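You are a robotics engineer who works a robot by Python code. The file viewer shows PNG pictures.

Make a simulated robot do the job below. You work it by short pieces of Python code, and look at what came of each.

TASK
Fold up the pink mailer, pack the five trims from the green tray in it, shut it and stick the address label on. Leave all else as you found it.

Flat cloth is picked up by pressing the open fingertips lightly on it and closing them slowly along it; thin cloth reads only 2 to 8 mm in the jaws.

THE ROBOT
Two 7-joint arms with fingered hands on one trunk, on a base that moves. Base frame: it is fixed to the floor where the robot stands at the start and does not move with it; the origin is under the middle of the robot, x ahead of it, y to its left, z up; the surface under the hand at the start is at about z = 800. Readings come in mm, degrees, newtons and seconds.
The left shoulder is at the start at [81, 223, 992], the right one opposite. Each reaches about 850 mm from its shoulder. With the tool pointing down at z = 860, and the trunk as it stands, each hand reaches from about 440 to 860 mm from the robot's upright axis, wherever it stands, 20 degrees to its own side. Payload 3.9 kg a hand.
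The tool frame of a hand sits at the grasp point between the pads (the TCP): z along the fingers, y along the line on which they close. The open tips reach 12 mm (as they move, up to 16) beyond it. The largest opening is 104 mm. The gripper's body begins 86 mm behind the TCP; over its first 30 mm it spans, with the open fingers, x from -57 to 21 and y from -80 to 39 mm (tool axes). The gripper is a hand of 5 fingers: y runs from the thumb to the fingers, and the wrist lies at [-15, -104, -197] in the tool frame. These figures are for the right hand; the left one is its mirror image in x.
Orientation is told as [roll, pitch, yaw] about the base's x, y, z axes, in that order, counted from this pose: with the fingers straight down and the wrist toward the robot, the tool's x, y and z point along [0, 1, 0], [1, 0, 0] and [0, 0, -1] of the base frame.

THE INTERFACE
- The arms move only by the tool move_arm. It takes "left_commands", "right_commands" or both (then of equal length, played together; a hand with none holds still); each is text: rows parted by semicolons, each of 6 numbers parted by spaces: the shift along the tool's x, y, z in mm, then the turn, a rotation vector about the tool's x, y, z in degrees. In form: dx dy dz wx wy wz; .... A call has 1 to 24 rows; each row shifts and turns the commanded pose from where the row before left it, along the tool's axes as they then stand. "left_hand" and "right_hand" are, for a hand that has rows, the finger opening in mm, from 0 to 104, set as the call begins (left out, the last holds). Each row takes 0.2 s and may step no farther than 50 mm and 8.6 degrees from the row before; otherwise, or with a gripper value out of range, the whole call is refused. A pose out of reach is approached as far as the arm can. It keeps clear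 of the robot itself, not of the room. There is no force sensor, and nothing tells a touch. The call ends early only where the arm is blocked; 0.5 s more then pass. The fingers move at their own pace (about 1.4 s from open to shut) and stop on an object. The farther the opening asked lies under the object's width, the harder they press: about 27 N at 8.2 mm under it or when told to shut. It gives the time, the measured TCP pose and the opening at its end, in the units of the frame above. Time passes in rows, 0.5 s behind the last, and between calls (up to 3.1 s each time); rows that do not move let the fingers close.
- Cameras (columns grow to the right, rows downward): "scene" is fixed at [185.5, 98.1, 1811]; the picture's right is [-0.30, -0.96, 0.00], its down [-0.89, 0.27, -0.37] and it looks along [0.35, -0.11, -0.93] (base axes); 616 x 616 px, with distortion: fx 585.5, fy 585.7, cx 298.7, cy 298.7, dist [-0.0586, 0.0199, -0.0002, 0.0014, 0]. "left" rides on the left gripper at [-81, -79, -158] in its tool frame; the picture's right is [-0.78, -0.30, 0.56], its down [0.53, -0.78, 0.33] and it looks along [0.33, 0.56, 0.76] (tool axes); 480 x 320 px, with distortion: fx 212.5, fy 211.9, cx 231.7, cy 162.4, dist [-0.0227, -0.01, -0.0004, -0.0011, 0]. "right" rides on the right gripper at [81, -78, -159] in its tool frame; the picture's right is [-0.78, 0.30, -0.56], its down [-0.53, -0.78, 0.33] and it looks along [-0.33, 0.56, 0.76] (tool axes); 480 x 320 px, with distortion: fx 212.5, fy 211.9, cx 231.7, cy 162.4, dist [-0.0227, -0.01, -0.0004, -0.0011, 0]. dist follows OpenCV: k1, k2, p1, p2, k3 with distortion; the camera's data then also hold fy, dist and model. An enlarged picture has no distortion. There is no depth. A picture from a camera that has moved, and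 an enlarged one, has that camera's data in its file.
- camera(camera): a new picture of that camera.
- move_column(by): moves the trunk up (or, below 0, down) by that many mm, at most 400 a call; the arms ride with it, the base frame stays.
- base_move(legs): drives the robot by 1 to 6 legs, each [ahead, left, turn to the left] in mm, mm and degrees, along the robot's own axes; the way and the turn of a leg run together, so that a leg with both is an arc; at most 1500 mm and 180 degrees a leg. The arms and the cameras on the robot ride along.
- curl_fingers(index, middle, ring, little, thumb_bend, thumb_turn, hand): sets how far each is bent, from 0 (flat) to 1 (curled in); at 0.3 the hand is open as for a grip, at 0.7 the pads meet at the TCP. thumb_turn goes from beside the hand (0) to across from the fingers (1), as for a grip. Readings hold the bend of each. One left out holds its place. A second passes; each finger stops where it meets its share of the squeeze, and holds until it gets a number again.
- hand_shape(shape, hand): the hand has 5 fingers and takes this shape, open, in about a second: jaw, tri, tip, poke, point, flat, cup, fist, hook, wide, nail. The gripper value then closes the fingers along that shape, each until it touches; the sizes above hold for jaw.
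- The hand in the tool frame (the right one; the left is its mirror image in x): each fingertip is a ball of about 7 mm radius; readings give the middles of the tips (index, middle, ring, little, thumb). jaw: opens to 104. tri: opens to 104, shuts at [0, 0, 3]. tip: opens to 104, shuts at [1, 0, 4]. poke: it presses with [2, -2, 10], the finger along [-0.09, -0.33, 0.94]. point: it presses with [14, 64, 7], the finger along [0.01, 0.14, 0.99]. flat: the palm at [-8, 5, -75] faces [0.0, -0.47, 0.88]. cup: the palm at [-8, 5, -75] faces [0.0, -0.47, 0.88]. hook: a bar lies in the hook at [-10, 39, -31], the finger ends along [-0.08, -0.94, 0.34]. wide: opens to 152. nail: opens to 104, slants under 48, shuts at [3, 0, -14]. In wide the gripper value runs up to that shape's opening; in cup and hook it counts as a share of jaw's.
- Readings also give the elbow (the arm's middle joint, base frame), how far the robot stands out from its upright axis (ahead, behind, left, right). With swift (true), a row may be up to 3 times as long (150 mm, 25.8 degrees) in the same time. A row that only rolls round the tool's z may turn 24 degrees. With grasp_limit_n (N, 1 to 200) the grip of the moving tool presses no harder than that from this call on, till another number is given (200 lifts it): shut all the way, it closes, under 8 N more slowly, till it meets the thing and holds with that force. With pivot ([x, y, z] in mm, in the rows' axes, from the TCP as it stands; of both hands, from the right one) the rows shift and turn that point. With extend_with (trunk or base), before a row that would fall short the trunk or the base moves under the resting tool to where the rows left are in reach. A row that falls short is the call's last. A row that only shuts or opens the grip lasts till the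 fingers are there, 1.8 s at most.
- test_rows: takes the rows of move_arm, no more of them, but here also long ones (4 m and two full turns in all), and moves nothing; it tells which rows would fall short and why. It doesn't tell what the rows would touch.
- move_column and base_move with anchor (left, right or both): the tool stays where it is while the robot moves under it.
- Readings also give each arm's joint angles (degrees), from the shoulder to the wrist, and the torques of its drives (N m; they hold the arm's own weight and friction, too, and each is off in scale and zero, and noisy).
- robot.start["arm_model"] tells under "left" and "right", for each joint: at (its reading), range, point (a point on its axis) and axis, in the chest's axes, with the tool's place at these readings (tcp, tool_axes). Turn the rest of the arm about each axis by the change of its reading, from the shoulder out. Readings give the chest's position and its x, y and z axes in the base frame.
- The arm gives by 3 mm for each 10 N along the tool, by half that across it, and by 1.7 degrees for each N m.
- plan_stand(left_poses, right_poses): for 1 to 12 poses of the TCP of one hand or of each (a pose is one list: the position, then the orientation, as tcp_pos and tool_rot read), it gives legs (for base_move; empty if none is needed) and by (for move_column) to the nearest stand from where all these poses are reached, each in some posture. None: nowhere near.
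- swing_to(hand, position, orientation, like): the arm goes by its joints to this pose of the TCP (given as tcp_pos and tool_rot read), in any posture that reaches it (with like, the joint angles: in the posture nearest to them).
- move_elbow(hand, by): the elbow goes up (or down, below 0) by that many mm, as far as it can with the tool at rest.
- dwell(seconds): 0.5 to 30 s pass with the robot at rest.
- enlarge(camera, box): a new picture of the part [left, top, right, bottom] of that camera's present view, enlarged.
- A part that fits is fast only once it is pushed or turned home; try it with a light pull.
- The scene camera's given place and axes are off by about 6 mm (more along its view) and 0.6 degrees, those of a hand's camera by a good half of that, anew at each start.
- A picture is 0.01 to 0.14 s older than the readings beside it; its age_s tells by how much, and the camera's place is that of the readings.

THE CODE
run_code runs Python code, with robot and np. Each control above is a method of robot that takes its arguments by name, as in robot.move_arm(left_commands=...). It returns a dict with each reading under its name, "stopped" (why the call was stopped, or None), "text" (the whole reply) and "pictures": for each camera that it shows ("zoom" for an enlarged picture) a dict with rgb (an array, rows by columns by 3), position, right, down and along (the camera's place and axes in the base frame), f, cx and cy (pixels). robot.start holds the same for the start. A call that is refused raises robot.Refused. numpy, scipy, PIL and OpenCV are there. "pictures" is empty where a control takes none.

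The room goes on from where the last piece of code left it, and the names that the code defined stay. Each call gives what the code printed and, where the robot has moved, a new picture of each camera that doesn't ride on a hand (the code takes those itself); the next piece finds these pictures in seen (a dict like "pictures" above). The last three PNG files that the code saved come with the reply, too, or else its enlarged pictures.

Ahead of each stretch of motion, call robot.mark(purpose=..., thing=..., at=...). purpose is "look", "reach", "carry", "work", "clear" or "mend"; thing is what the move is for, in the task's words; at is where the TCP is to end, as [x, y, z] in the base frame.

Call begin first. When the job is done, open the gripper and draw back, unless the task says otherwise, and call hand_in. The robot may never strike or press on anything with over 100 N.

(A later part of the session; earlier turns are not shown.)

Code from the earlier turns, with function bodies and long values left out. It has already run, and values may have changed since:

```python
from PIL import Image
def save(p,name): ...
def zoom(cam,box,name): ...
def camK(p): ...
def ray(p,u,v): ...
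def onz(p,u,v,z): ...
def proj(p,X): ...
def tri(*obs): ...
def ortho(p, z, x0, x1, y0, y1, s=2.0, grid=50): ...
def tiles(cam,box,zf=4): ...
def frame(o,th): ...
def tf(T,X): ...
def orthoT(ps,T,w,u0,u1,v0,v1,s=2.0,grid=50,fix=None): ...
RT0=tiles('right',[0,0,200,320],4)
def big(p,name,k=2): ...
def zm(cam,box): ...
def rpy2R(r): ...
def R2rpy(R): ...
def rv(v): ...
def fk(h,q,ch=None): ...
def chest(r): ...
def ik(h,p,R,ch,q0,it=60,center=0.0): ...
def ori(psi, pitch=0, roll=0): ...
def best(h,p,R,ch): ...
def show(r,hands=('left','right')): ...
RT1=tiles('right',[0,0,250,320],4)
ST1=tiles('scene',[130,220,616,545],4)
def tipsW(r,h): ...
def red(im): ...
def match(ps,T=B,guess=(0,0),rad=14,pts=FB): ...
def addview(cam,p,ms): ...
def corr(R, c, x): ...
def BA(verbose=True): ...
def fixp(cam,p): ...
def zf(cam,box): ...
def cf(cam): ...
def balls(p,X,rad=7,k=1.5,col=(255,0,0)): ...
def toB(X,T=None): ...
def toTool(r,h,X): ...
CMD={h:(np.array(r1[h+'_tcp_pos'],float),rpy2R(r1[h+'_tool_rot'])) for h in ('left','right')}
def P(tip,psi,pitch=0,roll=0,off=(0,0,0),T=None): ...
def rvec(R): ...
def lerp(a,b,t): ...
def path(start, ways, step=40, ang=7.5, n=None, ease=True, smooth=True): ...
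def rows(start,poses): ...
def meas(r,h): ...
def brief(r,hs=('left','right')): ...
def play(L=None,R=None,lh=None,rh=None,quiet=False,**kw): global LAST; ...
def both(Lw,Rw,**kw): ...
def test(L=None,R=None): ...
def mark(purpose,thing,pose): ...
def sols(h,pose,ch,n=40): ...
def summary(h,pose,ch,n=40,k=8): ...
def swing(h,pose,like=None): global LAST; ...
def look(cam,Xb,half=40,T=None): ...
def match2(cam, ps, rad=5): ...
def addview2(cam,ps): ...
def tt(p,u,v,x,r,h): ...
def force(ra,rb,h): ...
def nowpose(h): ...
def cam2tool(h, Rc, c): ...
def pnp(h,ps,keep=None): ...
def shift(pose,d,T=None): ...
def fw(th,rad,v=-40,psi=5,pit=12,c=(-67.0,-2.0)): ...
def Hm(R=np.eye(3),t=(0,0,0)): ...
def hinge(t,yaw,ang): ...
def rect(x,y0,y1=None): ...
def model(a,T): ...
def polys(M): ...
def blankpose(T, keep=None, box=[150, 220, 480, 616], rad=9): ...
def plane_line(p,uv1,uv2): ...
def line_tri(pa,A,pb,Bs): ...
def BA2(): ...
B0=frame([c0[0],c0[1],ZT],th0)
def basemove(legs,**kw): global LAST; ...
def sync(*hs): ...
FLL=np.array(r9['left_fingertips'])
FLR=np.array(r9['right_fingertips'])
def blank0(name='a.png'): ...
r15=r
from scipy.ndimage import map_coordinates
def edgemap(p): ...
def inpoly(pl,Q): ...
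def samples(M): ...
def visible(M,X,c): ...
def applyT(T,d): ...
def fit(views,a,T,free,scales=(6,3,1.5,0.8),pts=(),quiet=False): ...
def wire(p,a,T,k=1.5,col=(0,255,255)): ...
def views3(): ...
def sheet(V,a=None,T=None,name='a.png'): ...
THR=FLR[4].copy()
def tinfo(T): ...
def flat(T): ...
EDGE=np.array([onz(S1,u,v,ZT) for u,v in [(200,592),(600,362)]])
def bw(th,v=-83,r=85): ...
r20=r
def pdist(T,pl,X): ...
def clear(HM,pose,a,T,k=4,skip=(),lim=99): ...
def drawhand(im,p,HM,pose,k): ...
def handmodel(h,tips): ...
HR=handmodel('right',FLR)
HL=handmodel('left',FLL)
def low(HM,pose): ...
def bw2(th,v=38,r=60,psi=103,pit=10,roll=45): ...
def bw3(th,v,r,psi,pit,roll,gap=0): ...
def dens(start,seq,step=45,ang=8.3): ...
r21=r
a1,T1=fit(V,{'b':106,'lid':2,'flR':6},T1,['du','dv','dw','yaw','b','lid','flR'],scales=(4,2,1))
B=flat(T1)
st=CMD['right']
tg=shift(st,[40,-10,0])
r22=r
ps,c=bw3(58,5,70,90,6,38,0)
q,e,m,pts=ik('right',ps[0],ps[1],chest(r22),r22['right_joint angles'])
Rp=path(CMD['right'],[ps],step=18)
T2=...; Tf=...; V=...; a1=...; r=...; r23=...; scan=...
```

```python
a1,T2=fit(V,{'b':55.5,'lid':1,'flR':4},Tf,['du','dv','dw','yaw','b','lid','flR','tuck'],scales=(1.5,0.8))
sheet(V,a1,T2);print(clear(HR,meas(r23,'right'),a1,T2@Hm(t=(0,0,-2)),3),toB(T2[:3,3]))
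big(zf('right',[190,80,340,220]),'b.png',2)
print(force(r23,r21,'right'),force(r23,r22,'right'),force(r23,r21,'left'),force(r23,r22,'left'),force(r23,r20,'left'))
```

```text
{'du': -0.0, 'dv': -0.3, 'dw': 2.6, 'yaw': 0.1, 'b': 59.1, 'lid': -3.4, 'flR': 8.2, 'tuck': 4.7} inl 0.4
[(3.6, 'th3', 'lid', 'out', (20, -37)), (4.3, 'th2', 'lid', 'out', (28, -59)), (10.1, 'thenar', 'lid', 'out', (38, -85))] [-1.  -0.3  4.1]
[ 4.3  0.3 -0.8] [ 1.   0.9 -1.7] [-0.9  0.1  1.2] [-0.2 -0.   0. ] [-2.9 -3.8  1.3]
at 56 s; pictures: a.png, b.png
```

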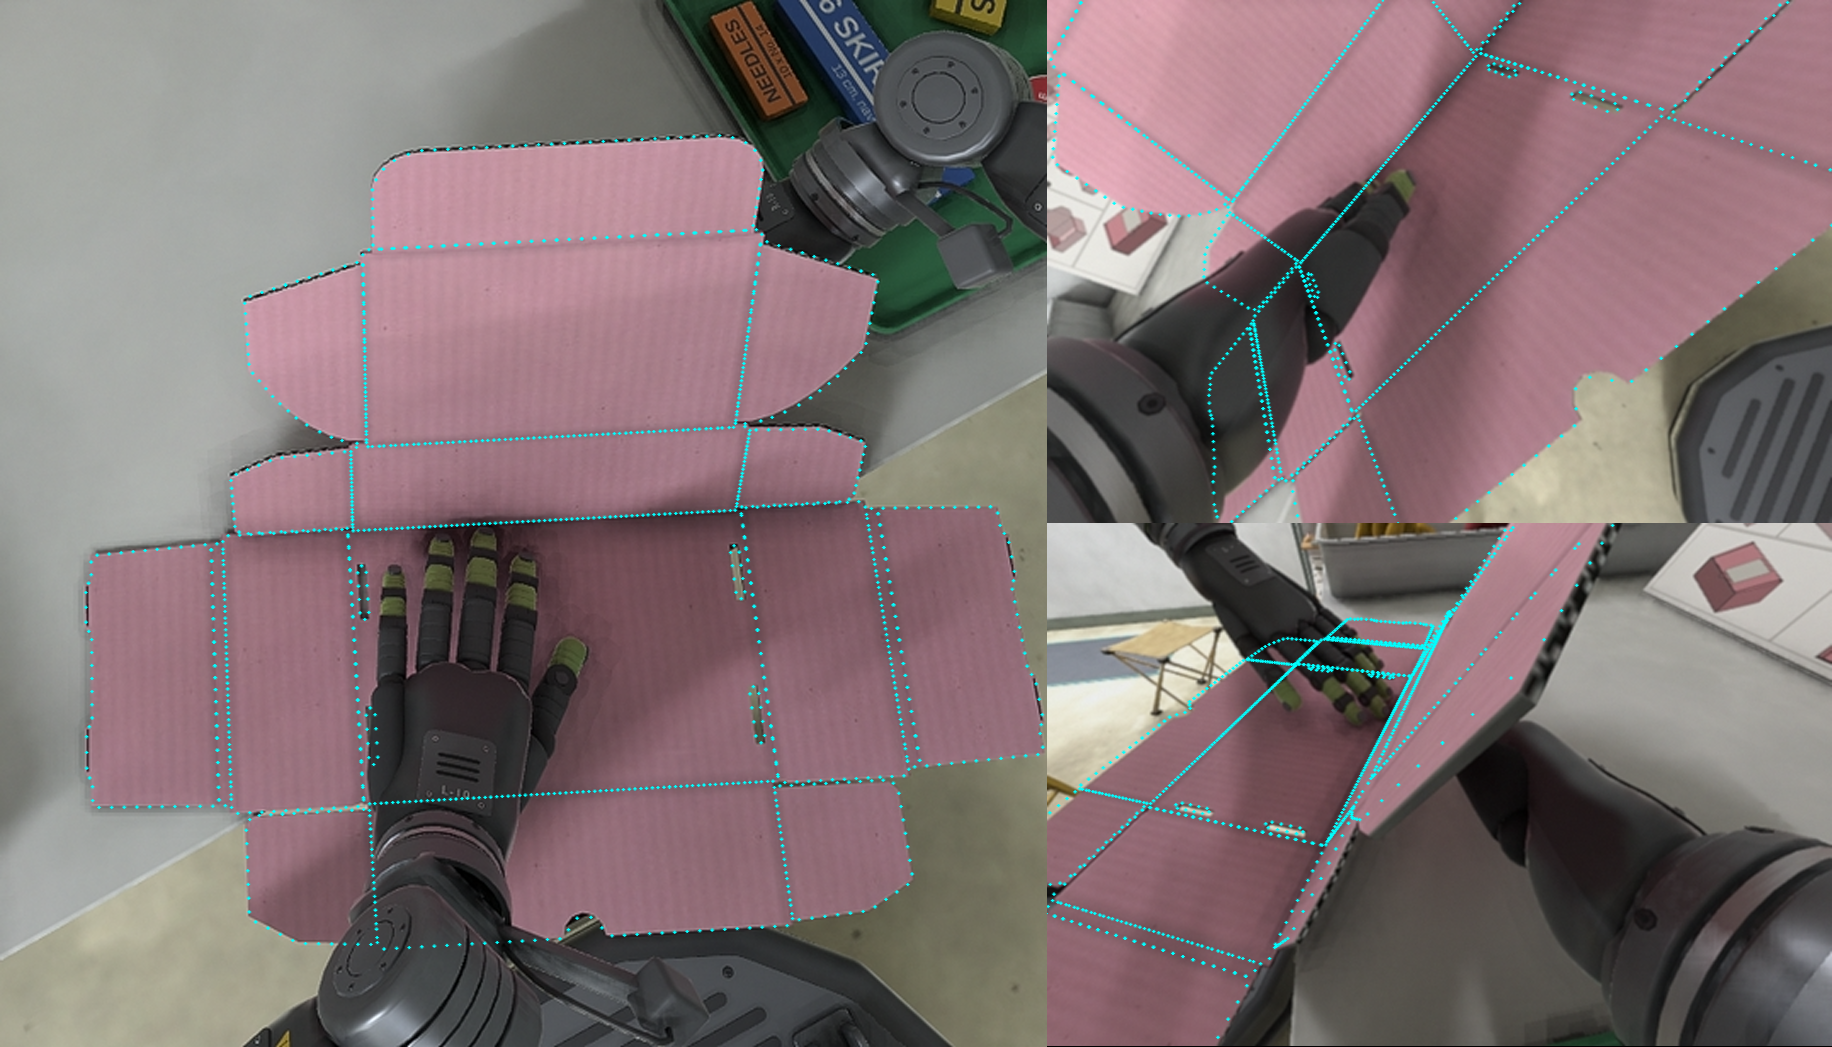

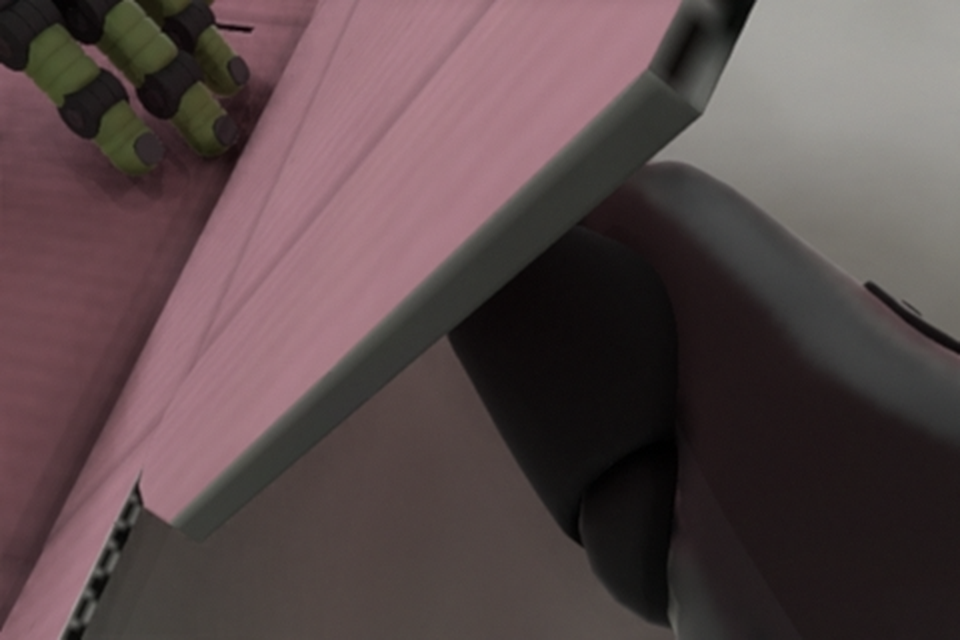

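```python
ps=P([165,-62,42],78,18,12,off=THR)
for b_ in (30,40,50): print(b_,clear(HR,ps,{'b':b_,'lid':-3,'flR':4},B,2))
q,e,m,pts=ik('right',ps[0],ps[1],chest(r23),r23['right_joint angles']);print(q,e,low(HR,ps),toB(pts[5]))
def tray_clear(HM,pose):
    X=toB(HM[0]@pose[1].T+pose[0],B0);k=(X[:,1]-HM[1]<-275)&(X[:,0]+HM[1]>-95)&(X[:,0]-HM[1]<215)&(X[:,1]>-520)
    return None if not k.any() else round(float((X[k,2]-HM[1][k]).min()),1)
Rp=path(CMD['right'],[ps],step=18);print([(low(HR,p_)[0],tray_clear(HR,p_)) for p_ in Rp])
```

```text
30 [(-7.5, 'thenar', 'flR', 'out', (46, 45)), (-6.9, 'palm', 'flR', 'out', (62, 63))]
40 [(11.9, 'thenar', 'flR', 'out', (15, 38)), (14.3, 'th2', 'flR', 'out', (1, 36))]
50 [(30.2, 'thenar', 'flR', 'out', (14, 33)), (31.9, 'th2', 'lid', 'out', (28, -85))]
[ 73.9  50.2 -82.   73.6 131.8 -41.3 -55.7] 0.10405209531914933 (11.8, 'lit3') [ 195.2 -272.3  121.4]
[(3.4, 55.2), (5.3, 49.2), (7.4, 41.9), (9.3, 37.2), (11.1, 30.7), (11.8, 27.9)]
at 56 s; pictures: none, as the robot has not moved
```

```python
ps=P([165,-62,47],78,16,12,off=THR);Rp=path(CMD['right'],[ps],step=18);mark('clear','back wall of the pink mailer',ps)
r=play(None,Rp);r24=r
V=views3();sc=scan(V,{'lid':-4,'flR':4},T2,'b',range(30,64,1));print(sc)
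a1,T3=fit(V,{'b':sc[0][1],'lid':-4,'flR':4},T2,['du','dv','dw','yaw','b','lid','flR','tuck'],scales=(2,1))
sheet(V,a1,T3);print(clear(HR,meas(r,'right'),a1,T3@Hm(t=(0,0,-2.5)),3))
```

```text
t 57.5 stopped None
  right tcpB [ 183.  -106.7  -21.3] err [ 0.3  1.3 -0.3] [-0.2 -0.1  0. ] gap 0.2 idx [199.5 -22.1  29. ] mid [223.9 -15.7  24.3] thb [164.8 -59.6  46.8] 
    q [75.0, 50.2, -81.5, 74.5, 127.6, -43.1, -51.3] tq [17.08, 2.92, 7.04, 2.05, 0.62, 0.57, 0.03]
[(247, 44), (230, 43), (213, 45)]
{'du': 0.3, 'dv': -0.7, 'dw': -1.5, 'yaw': -0.1, 'b': 42.1, 'lid': -0.9, 'flR': 4.9, 'tuck': 0.8} inl 0.37
[(13.2, 'thenar', 'flR', 'out', (12, 42)), (15.5, 'th2', 'flR', 'out', (-1, 39)), (15.5, 'th2', 'lid', 'out', (39, -97))]
at 58 s; pictures: scene, a.png
```

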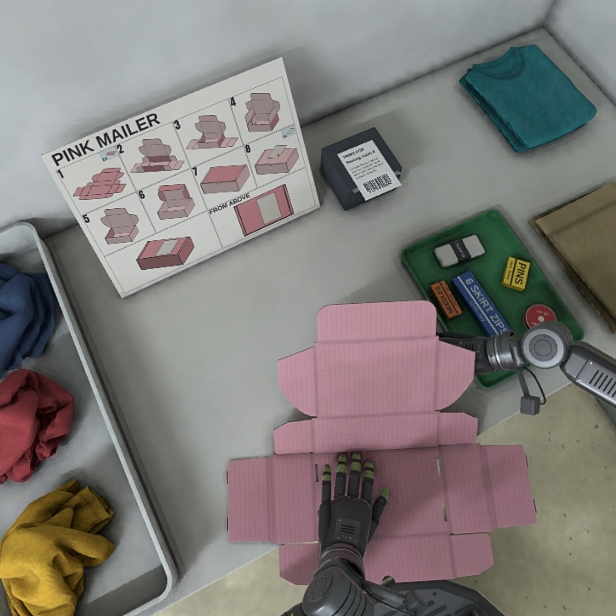

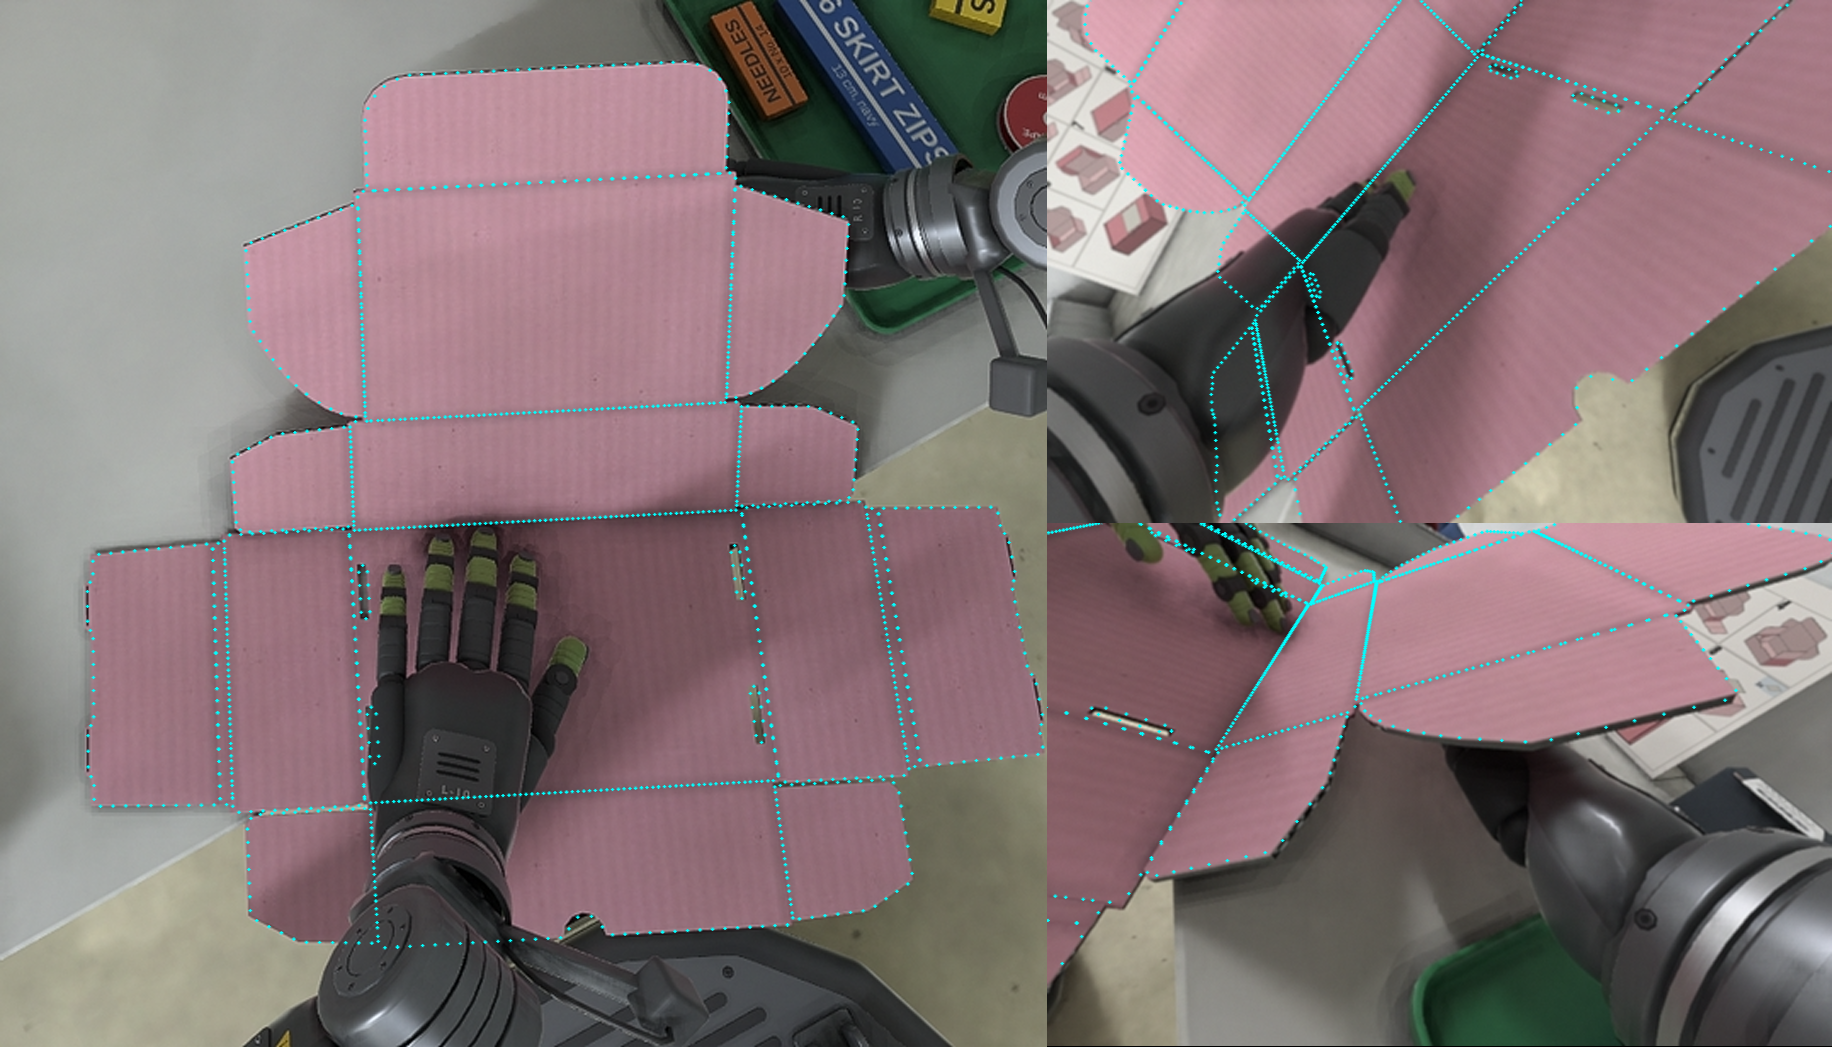

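```python
ST1f=[fixp('scene',p) for p in ST1];RT1f=[fixp('right',p) for p in RT1];RT0f=[fixp('right',p) for p in RT0]
Zs=zf('scene',[395,200,595,400]);big(Zs,'a.png',2)
ims=[orthoT(ps,B0,2,-110,230,-520,-260,3,grid=50) for ps in (ST1f,RT1f)]
Image.fromarray(np.hstack(ims)).save('b.png')
print(toB(ST1f[0]['position'],B0),toB(RT1f[0]['position'],B0))
```

```text
[-159.   113.2 1007.3] [-219.3 -154.   469.5]
at 58 s; pictures: a.png, b.png
```

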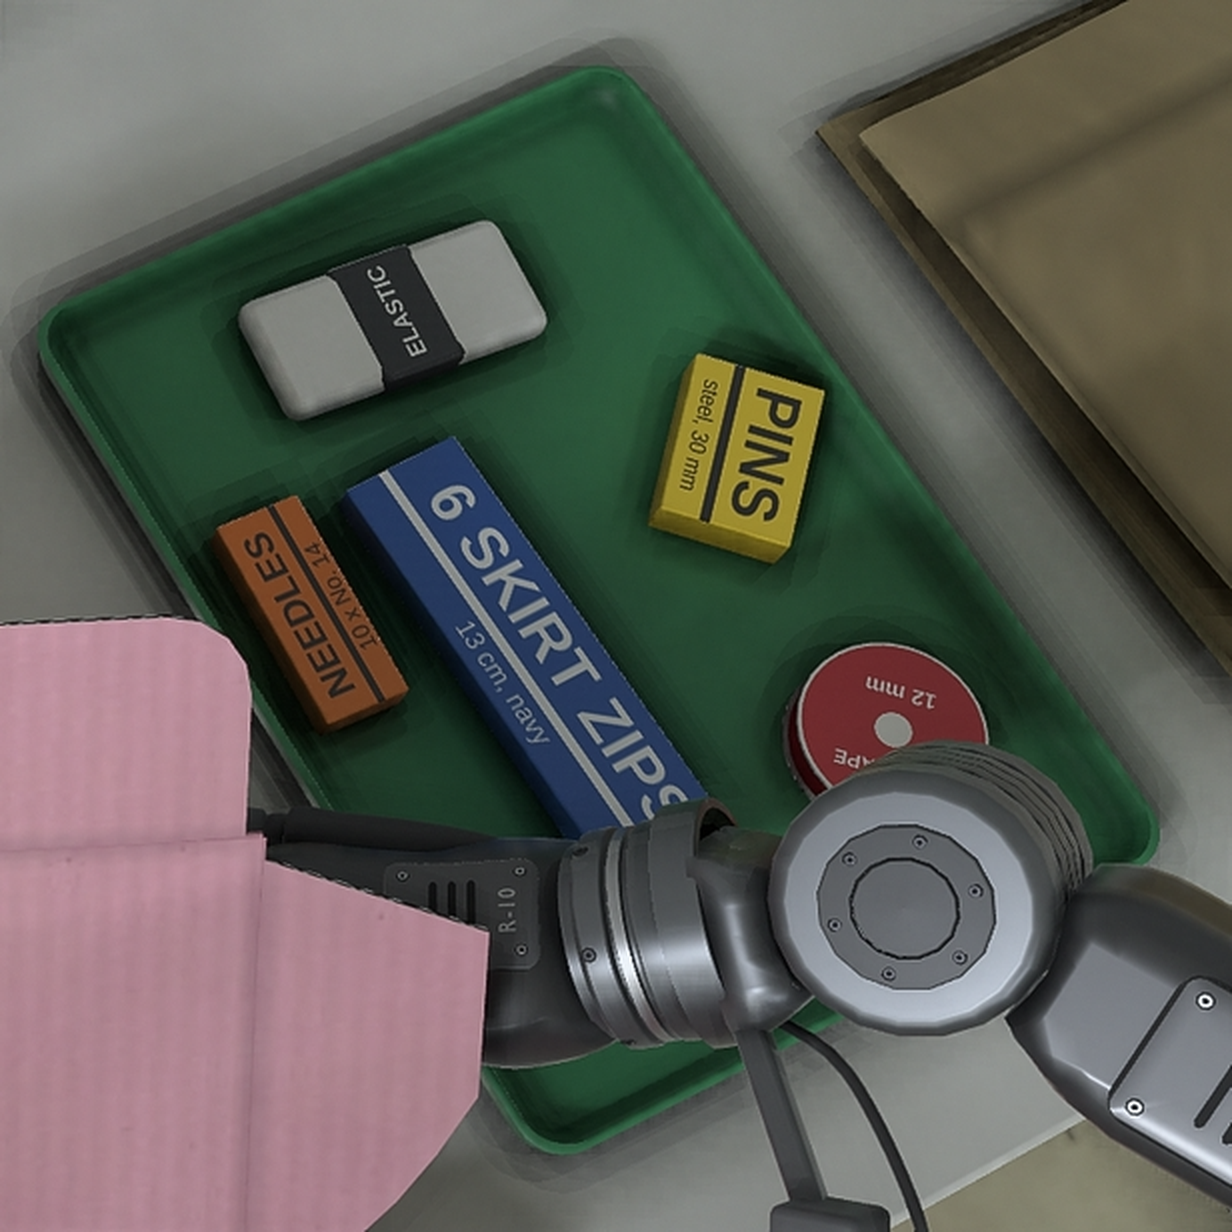

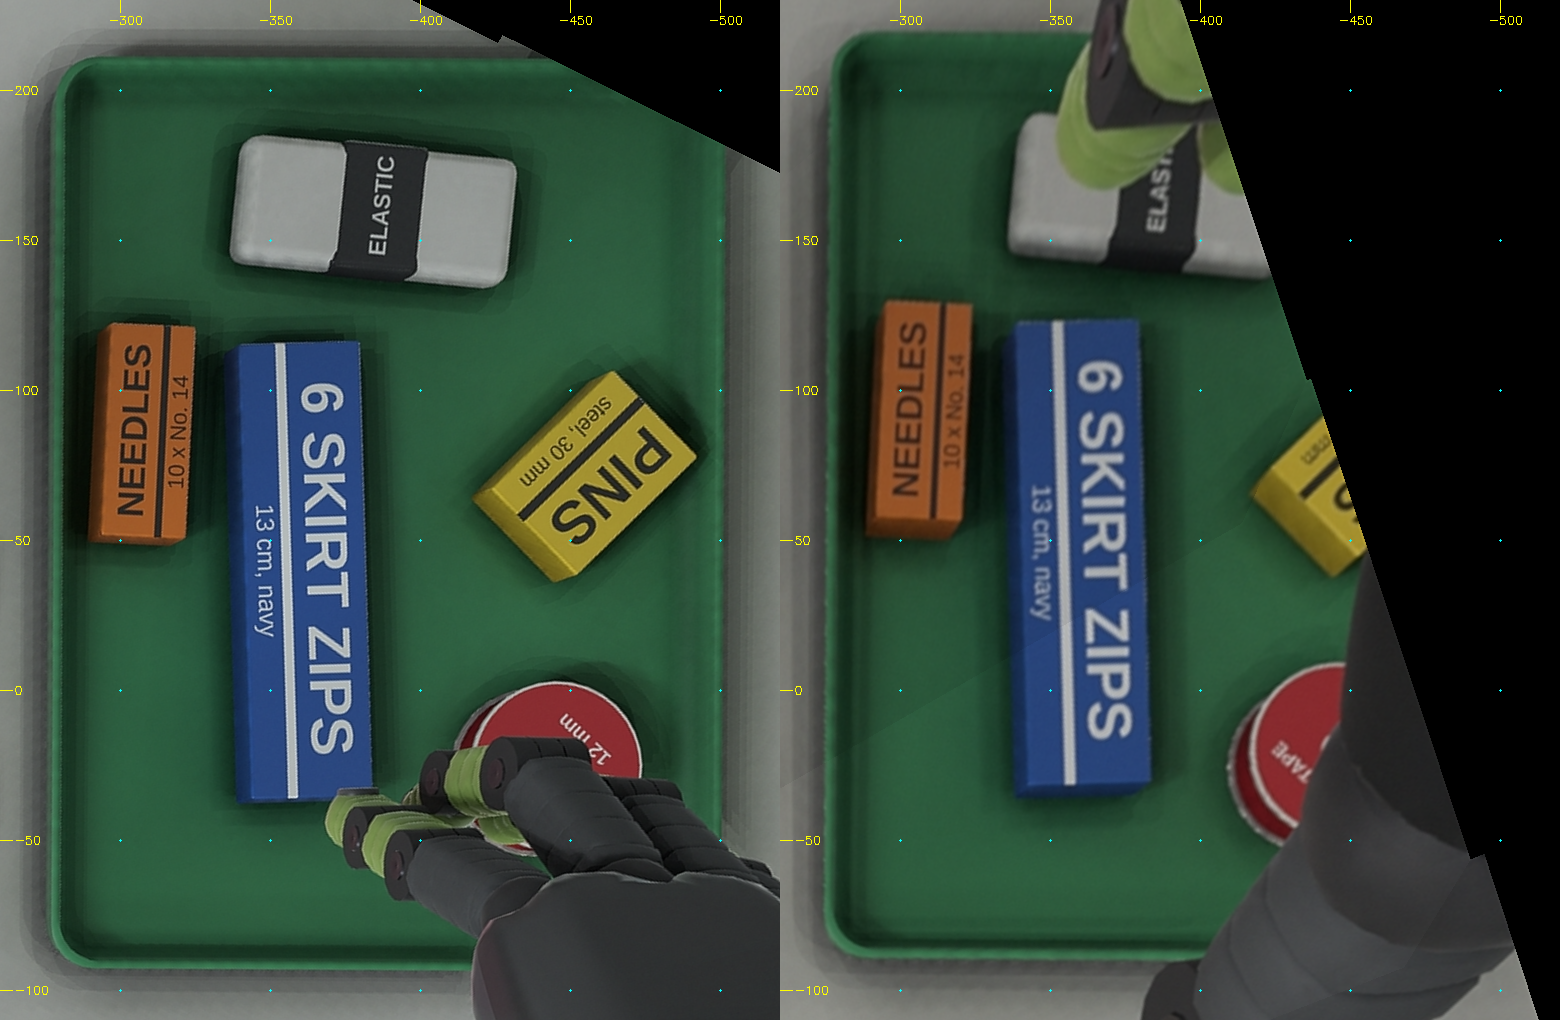

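```python
tg=shift(CMD['left'],[0,0,8.5]);mark('mend','pink mailer',shift(tg,[42,0,0]))
r=play([shift(CMD['left'],[1,0,5]),shift(CMD['left'],[3,0,8.5])],None)
ang=np.radians(-14-8.7);r=basemove([[float(40*np.cos(ang)),float(40*np.sin(ang)),0]]);sync('left','right');brief(r);r25=r
V=views3();a1,T1=fit(V,{'b':42,'lid':-1,'flR':4.5},T3@Hm(t=(35,0,0)),['du','dv','dw','yaw','b','lid','flR'],scales=(8,4,2,1));sheet(V,a1,T1)
B=flat(T1);print(B[:2,3],np.degrees(np.arctan2(B[1,0],B[0,0])),'edge',toB(EDGE),'\nL',toB(tipsW(r,'left')),'\nR',toB(tipsW(r,'right')),toB(chest(r)[0]))
```

```text
t 58.5 stopped None
  left tcpB [-45.5  49.1  -6.6] err [ 2.4 -0.7  4.2] [-0.3 -1.  -0.3] gap 0.4 idx [44.7 13.2 16.4] mid [56.8 34.3  6.9] thb [ 0.6 -5.6 39.4] 
    q [57.5, 31.9, -63.6, 121.0, 39.3, -80.0, 38.0] tq [11.64, 1.98, 4.89, 0.63, 0.09, -0.32, -0.07]
base [-243.4, -81.7, 8.7] -> [-204.0, -91.7, 8.7] None
t 61.0 stopped None
  left tcpB [-7.7 51.2 -9.6] err [0. 0. 0.] [0. 0. 0.] gap 0.4 idx [83.  15.7 12.2] mid [97.8 35.9  7.3] thb [39.2 -3.5 35.7] 
    q [57.6, 31.7, -63.7, 120.7, 39.8, -80.5, 38.0] tq [12.79, 1.53, 5.91, 1.71, -0.28, 0.21, -0.06]
  right tcpB [ 222.3 -107.2  -21.8] err [0. 0. 0.] [0. 0. 0.] gap 0.2 idx [238.9 -22.5  28.3] mid [263.3 -16.1  23.6] thb [204.3 -60.   46.2] 
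    q [75.1, 50.4, -81.5, 74.8, 127.5, -43.1, -51.2] tq [16.86, 2.09, 7.22, 1.5, 0.7, 0.51, -0.01]
{'du': -5.9, 'dv': 11.9, 'dw': 0.2, 'yaw': -10.2, 'b': 36.6, 'lid': 0.0, 'flR': 4.8} inl 0.4
[243.7 -42.9] -24.22829935334136 edge [[-212.6  250.2    0. ]
 [ 243.8 -393.5    0. ]] 
L [[ 52.9  14.4  12.2]
 [ 63.9  36.9   7.3]
 [ 57.4  58.9  11.4]
 [ 38.   82.1  24.3]
 [ 13.2 -12.2  35.7]] 
R [[213.1   4.3  28.3]
 [236.   14.9  23.6]
 [256.9   4.1  20.8]
 [279.1 -21.7  21.6]
 [185.7 -38.8  46.2]] [-379.5 -222.7  287. ]
at 61 s; pictures: scene, a.png
```

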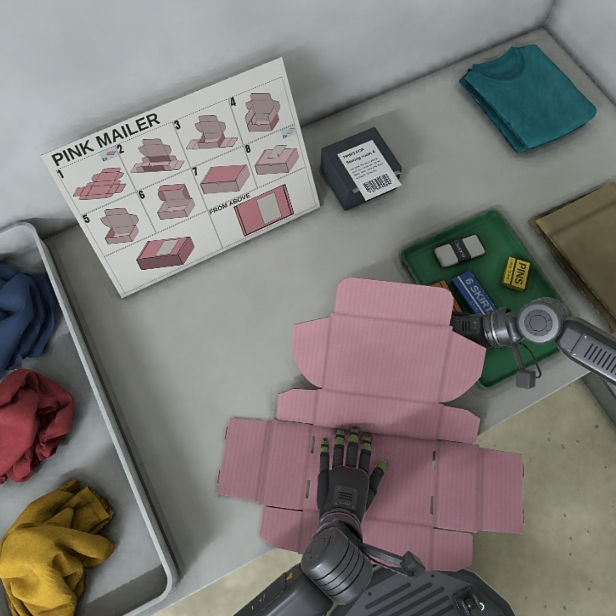

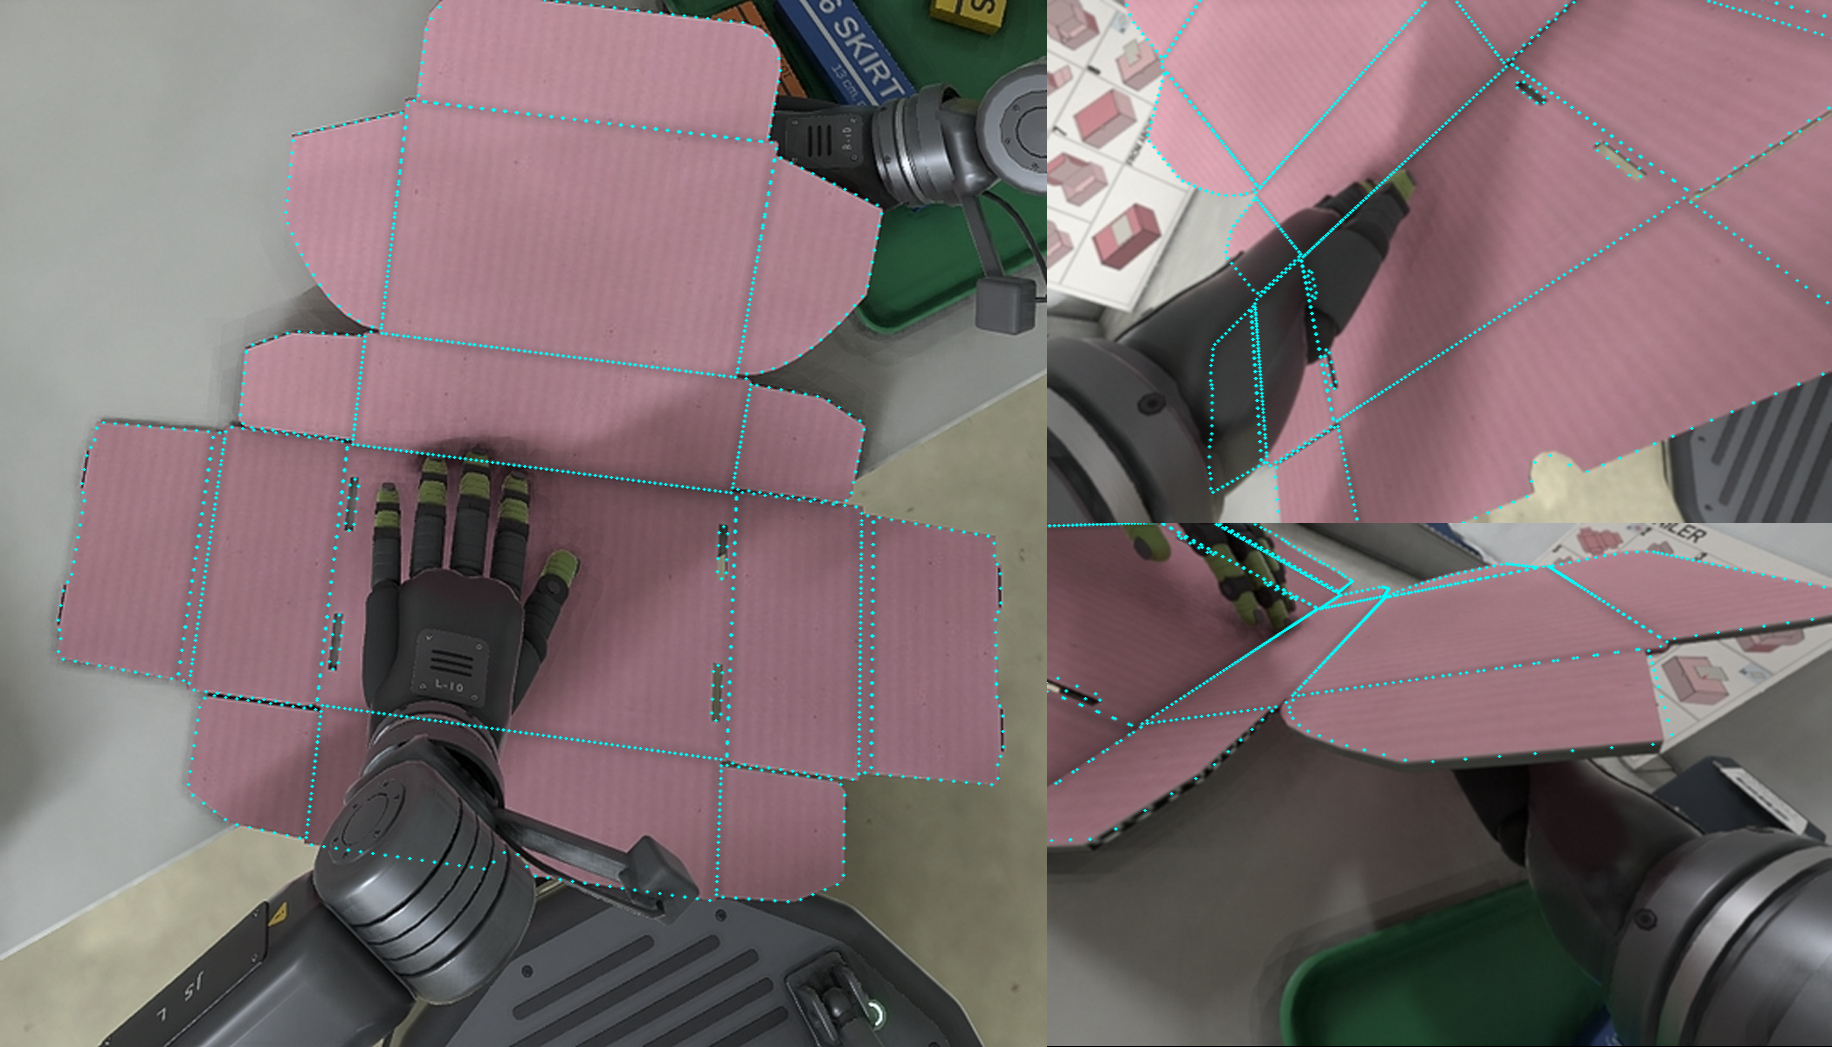

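```python
ch=chest(r25)
for psi,pit in [(-5,20),(-20,20),(-5,24),(-30,24)]:
    pl=P([5,35,4],psi,pit,off=FLL[1]);q,e,m,pts=ik('left',pl[0],pl[1],ch,r25['left_joint angles'])
    print(psi,pit,q.round(),round(e,1),'elb',toB(pts[3]),low(HL,pl),[(th,clear(HL,pl,{'b':th},B,1,skip=('base','f','oL','eFL','oR','sL','iL','eFR'))[0][:3]) for th in (155,160,165)])
def bw4(th,v,r,psi,pit,roll,gap=0,lid=0):
    t=np.radians(th);o=45;a={'b':th,'lid':lid,'flR':4};sk=('base','f','oR','sR','iR','eFR','oL','sL','iL','eFL')
    mk=lambda o:P([69+r*np.cos(t)+o*np.sin(t),v,1+r*np.sin(t)-o*np.cos(t)],psi,pit,roll,off=FLR[0])
    for i in range(3): o-=clear(HR,mk(o),a,B,1,skip=sk)[0][0]-gap
    return mk(o),clear(HR,mk(o),a,B,3,skip=sk)
seq=[];q=r25['right_joint angles']
for args in [(42,0,110,88,16,14),(52,5,90,91,10,24),(65,15,76,95,8,35),(78,26,70,100,8,44),(90,32,66,104,9,50),(105,34,62,105,10,48),(120,34,60,103,10,36),(135,34,58,100,9,22),(150,34,58,97,8,8),(160,34,58,95,6,0),(166,34,58,95,6,-4)]:
    ps,c=bw4(*args);q,e,m,pts=ik('right',ps[0],ps[1],ch,q);seq.append(ps);print(args[0],[x[:3]+x[4:] for x in c],q.round(),round(e,1),low(HR,ps),tray_clear(HR,ps))
```

```text
-5 20 [ 34.  47. -64. 132.   8. -51.  45.] 0.1 elb [-496.3  240.7   78.1] (-5.8, 'idx3') [(155, (16.9, 'mid3', 'b')), (160, (4.4, 'flange', 'tuck')), (165, (-17.5, 'flange', 'tuck'))]
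-20 20 [ 41.  54. -64. 125.  37. -33.  19.] 0.0 elb [-505.1  266.7  117.2] (-5.8, 'idx3') [(155, (16.9, 'mid3', 'b')), (160, (5.4, 'flange', 'tuck')), (165, (-12.4, 'flange', 'tuck'))]
-5 24 [ 30.  47. -63. 130.   1. -45.  47.] 0.0 elb [-508.5  233.2   71. ] (-6.7, 'idx3') [(155, (16.9, 'mid3', 'b')), (160, (11.7, 'mid3', 'b')), (165, (-4.0, 'flange', 'tuck'))]
-30 24 [ 53.  57. -76. 116.  70. -18. -13.] 0.0 elb [-493.7  285.   150.6] (-6.7, 'idx3') [(155, (15.9, 'ring3', 'b')), (160, (10.9, 'ring3', 'b')), (165, (5.7, 'flange', 'flL'))]
42 [(-0.0, 'thenar', 'lid', (47, -94)), (0.2, 'th2', 'lid', (38, -66)), (0.2, 'th3', 'lid', (38, -66))] [ 76.  54. -84.  85. 126. -39. -44.] 0.0 (26.2, 'lit3') 45.9
52 [(-0.0, 'th2', 'lid', (37, -60)), (-0.0, 'th3', 'lid', (37, -60)), (3.2, 'thenar', 'lid', (48, -87))] [ 80.  51. -85.  79. 129. -52. -40.] 0.1 (21.0, 'lit3') 56.7
65 [(-0.0, 'th3', 'lid', (30, -28)), (3.1, 'th2', 'lid', (38, -50)), (11.8, 'thenar', 'lid', (46, -75))] [ 80.  46. -84.  73. 136. -63. -38.] 0.0 (19.6, 'lit3') 70.0
78 [(-0.0, 'th3', 'lid', (31, -17)), (7.5, 'th2', 'lid', (37, -38)), (8.2, 'idx3', 'lid', (1, 25))] [ 80.  41. -84.  68. 141. -71. -37.] 0.0 (19.2, 'lit3') 80.6
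90 [(-0.0, 'idx3', 'b', (66, 31)), (0.3, 'idx3', 'lid', (-2, 31)), (4.0, 'th3', 'lid', (29, -10))] [ 78.  38. -84.  66. 144. -76. -37.] 0.0 (14.2, 'lit3') 78.9
105 [(-0.0, 'idx3', 'b', (62, 33)), (2.3, 'idx3', 'lid', (-6, 33)), (4.3, 'mid3', 'b', (40, 47))] [ 78.  39. -84.  71. 143. -72. -37.] 0.0 (11.6, 'lit3') 81.1
120 [(-0.0, 'idx3', 'b', (60, 33)), (3.7, 'idx3', 'lid', (-8, 33)), (3.8, 'mid3', 'b', (38, 48))] [ 79.  45. -86.  84. 135. -59. -36.] 0.1 (17.0, 'lit3') 99.1
135 [(-0.0, 'idx3', 'b', (57, 34)), (4.1, 'mid3', 'b', (36, 47)), (5.3, 'idx3', 'lid', (-10, 33))] [ 83.  49. -91.  97. 121. -45. -30.] 0.0 (23.3, 'lit3') 116.7
150 [(-0.0, 'idx3', 'b', (57, 34)), (4.4, 'mid3', 'b', (36, 47)), (5.3, 'idx3', 'lid', (-10, 34))] [  90.   51. -101.  109.   97.  -32.  -12.] 0.0 (22.7, 'mid3') None
160 [(0.0, 'idx3', 'b', (58, 34)), (3.6, 'mid3', 'b', (35, 46)), (5.3, 'idx3', 'lid', (-10, 33))] [  94.   50. -107.  115.   74.  -31.    8.] 0.0 (17.0, 'mid3') None
166 [(0.0, 'idx3', 'b', (58, 33)), (2.9, 'mid3', 'b', (35, 46)), (5.3, 'idx3', 'lid', (-10, 33))] [  93.   50. -107.  117.   64.  -32.   15.] 0.0 (13.0, 'mid3') None
at 61 s; pictures: none, as the robot has not moved
```

```python
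pl=P([3,35,1],-28,20,off=FLL[1])
Lp=path(CMD['left'],[shift(CMD['left'],[-4,0,14]),shift(pl,[0,0,20])],step=20,ease=False)+[shift(pl,[0,0,z]) for z in (10,4,0)]
print([low(HL,p_) for p_ in Lp]);test(L=Lp);mark('reach','base of the pink mailer',pl)
r=play(Lp,None);r26=r
V=views3();a1,T1=fit(V,a1,T1,['du','dv','dw','yaw','b','lid','flR'],scales=(3,1.5,0.8));sheet(V,a1,T1);B=flat(T1)
print(r['left_fingertips'],clear(handmodel('left',r['left_fingertips']),meas(r,'left'),a1,B,6))
```

```text
[(14.3, 'mid3'), (15.0, 'mid3'), (14.3, 'idx3'), (12.9, 'idx3'), (11.2, 'idx3'), (1.2, 'idx3'), (-4.8, 'idx3'), (-8.8, 'idx3')]
every row is in reach
left fingertips at the last pose, as now bent (base frame): [[237.0, -17.0, 804.0], [262.0, -12.0, 802.0], [274.0, 9.0, 803.0], [276.0, 42.0, 807.0], [187.0, 0.0, 811.0]]
t 63.3 stopped None
  left tcpB [-81.8  68.6 -50. ] err [ 2.1 -1.   4.1] [-0.8 -0.8 -0.1] gap 96.3 idx [-16.6  19.7   7.5] mid [ 5.7 33.8  7.3] thb [-69.1  14.7  14.6] 
    q [44.9, 56.0, -65.1, 119.3, 61.1, -27.4, -5.8] tq [6.76, 5.74, 4.48, 1.21, -0.01, -0.37, -0.05]
{'du': 0.1, 'dv': -0.1, 'dw': 1.2, 'yaw': 0.1, 'b': 36.3, 'lid': 0.5, 'flR': 4.9} inl 0.39
[[-12.3, 95.9, -24.7], [10.7, 107.9, -19.7], [32.4, 97.4, -23.7], [54.3, 76.1, -35.9], [-41.4, 57.4, -47.2]] [(-1.1, 'mid3', 'base', 'in', (5, 33)), (-1.1, 'ring3', 'base', 'in', (5, 58)), (-0.9, 'idx3', 'base', 'in', (-16, 19)), (0.2, 'mid2', 'base', 'in', (-12, 43)), (0.4, 'ring2', 'base', 'in', (-10, 65)), (0.7, 'idx2', 'base', 'in', (-32, 29))]
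at 63 s; pictures: scene, a.png
```

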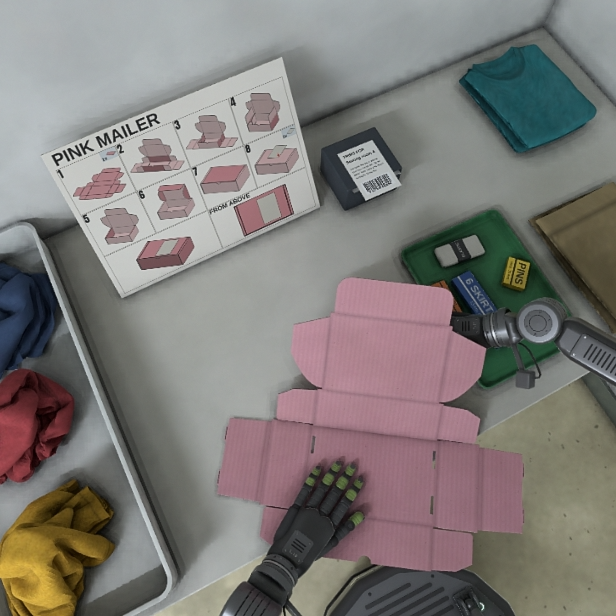

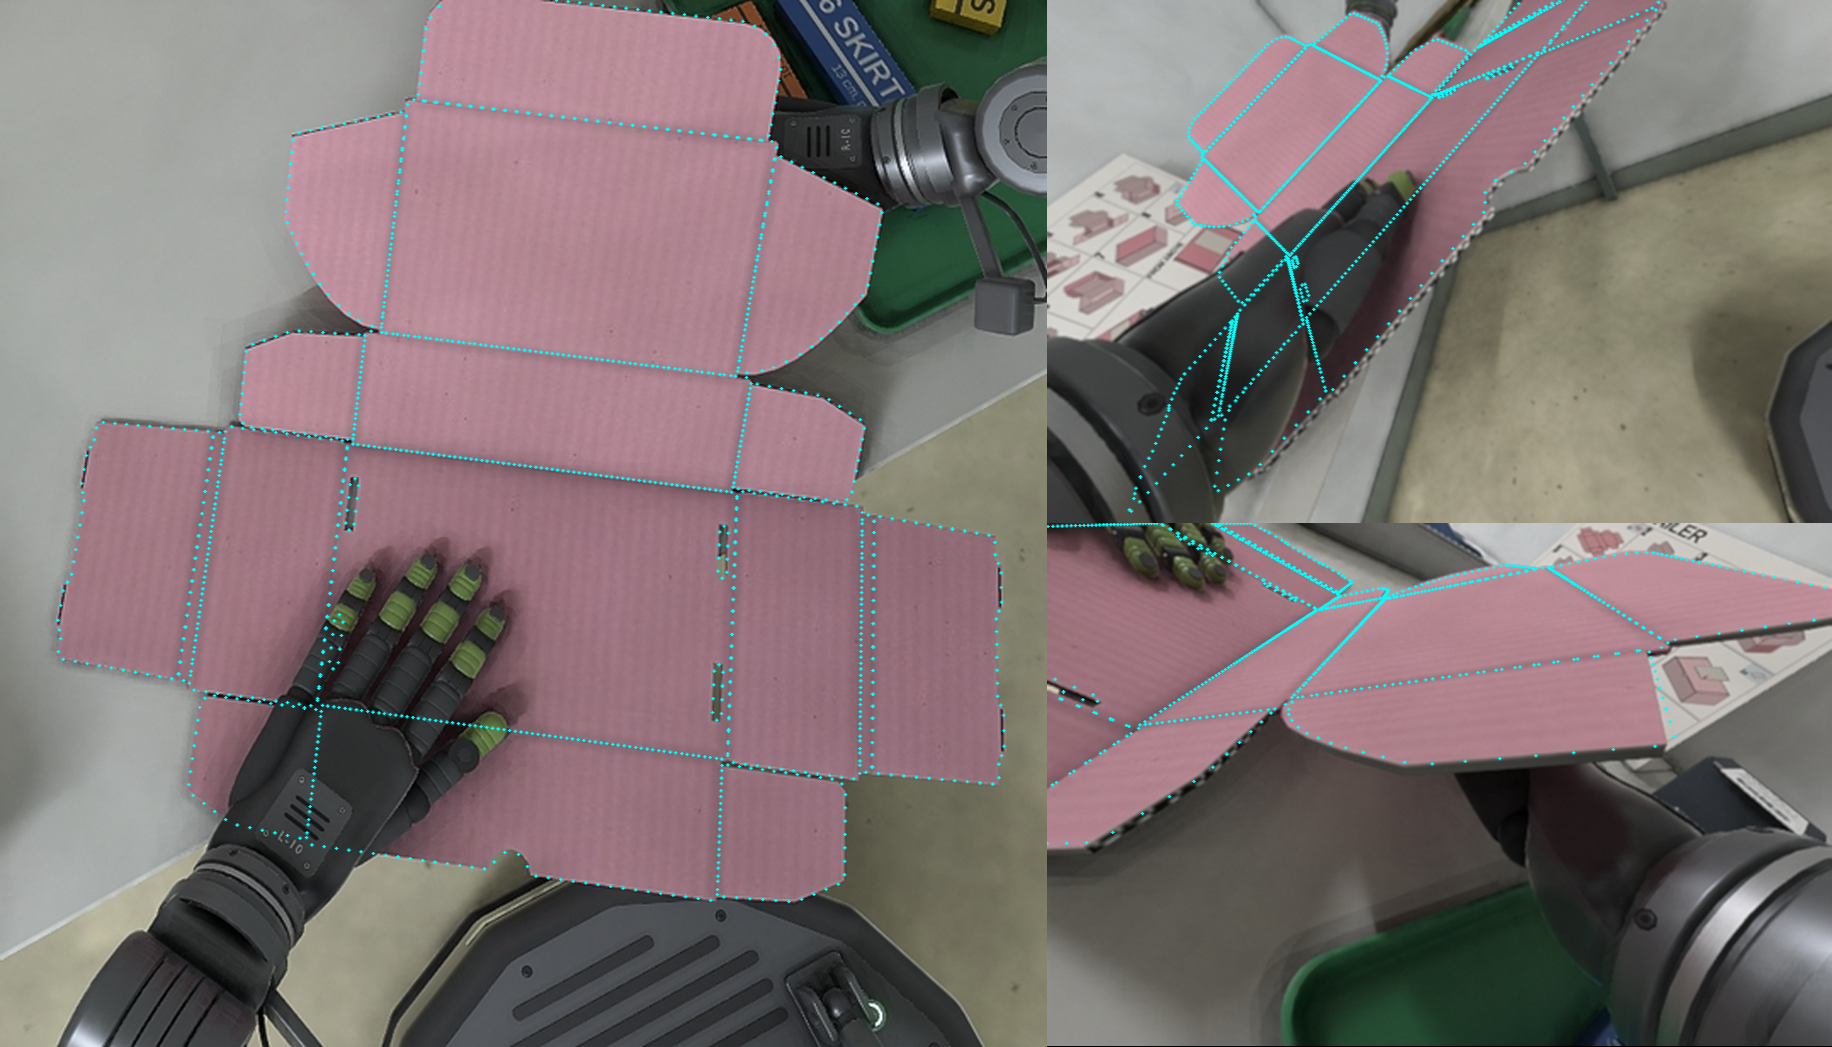

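```python
AR=[(40,0,112,88,16,12),(52,5,90,91,10,24),(65,15,76,95,8,35),(78,26,70,100,8,44),(90,32,66,104,9,50),(105,34,62,105,10,48),(120,34,61,103,10,36)]
seq=[bw4(*a_)[0] for a_ in AR]
Rp=path(CMD['right'],seq,step=18);print(len(Rp));mark('work','back wall of the pink mailer',bw4(166,34,58,95,6,-4)[0])
r=play(None,Rp);r27=r;print(force(r26,r,'left'))
V=views3();a1,T1=fit(V,{**a1,'b':120},T1,['du','dv','dw','yaw','b','lid','flR'],scales=(6,3,1.5,0.8));sheet(V,a1,T1)
```

```text
12
t 66.3 stopped None
  right tcpB [ 52.8 -56.4  19.7] err [1.5 1.  3. ] [ 0.5  0.  -0.5] gap 96.0 idx [49.4 36.3 61.6] mid [62.  50.  45.2] thb [46.8 -7.8 87.3] 
    q [78.6, 45.2, -84.8, 84.3, 134.6, -58.8, -35.7] tq [15.15, 0.55, 6.31, 2.85, 0.66, -0.37, -0.25]
[ 1.4 -1.1 -0.4]
{'du': -0.1, 'dv': 0.8, 'dw': -1.6, 'yaw': 0.0, 'b': 110.6, 'lid': 12.3, 'flR': -3.1} inl 0.36
at 66 s; pictures: scene, a.png
```

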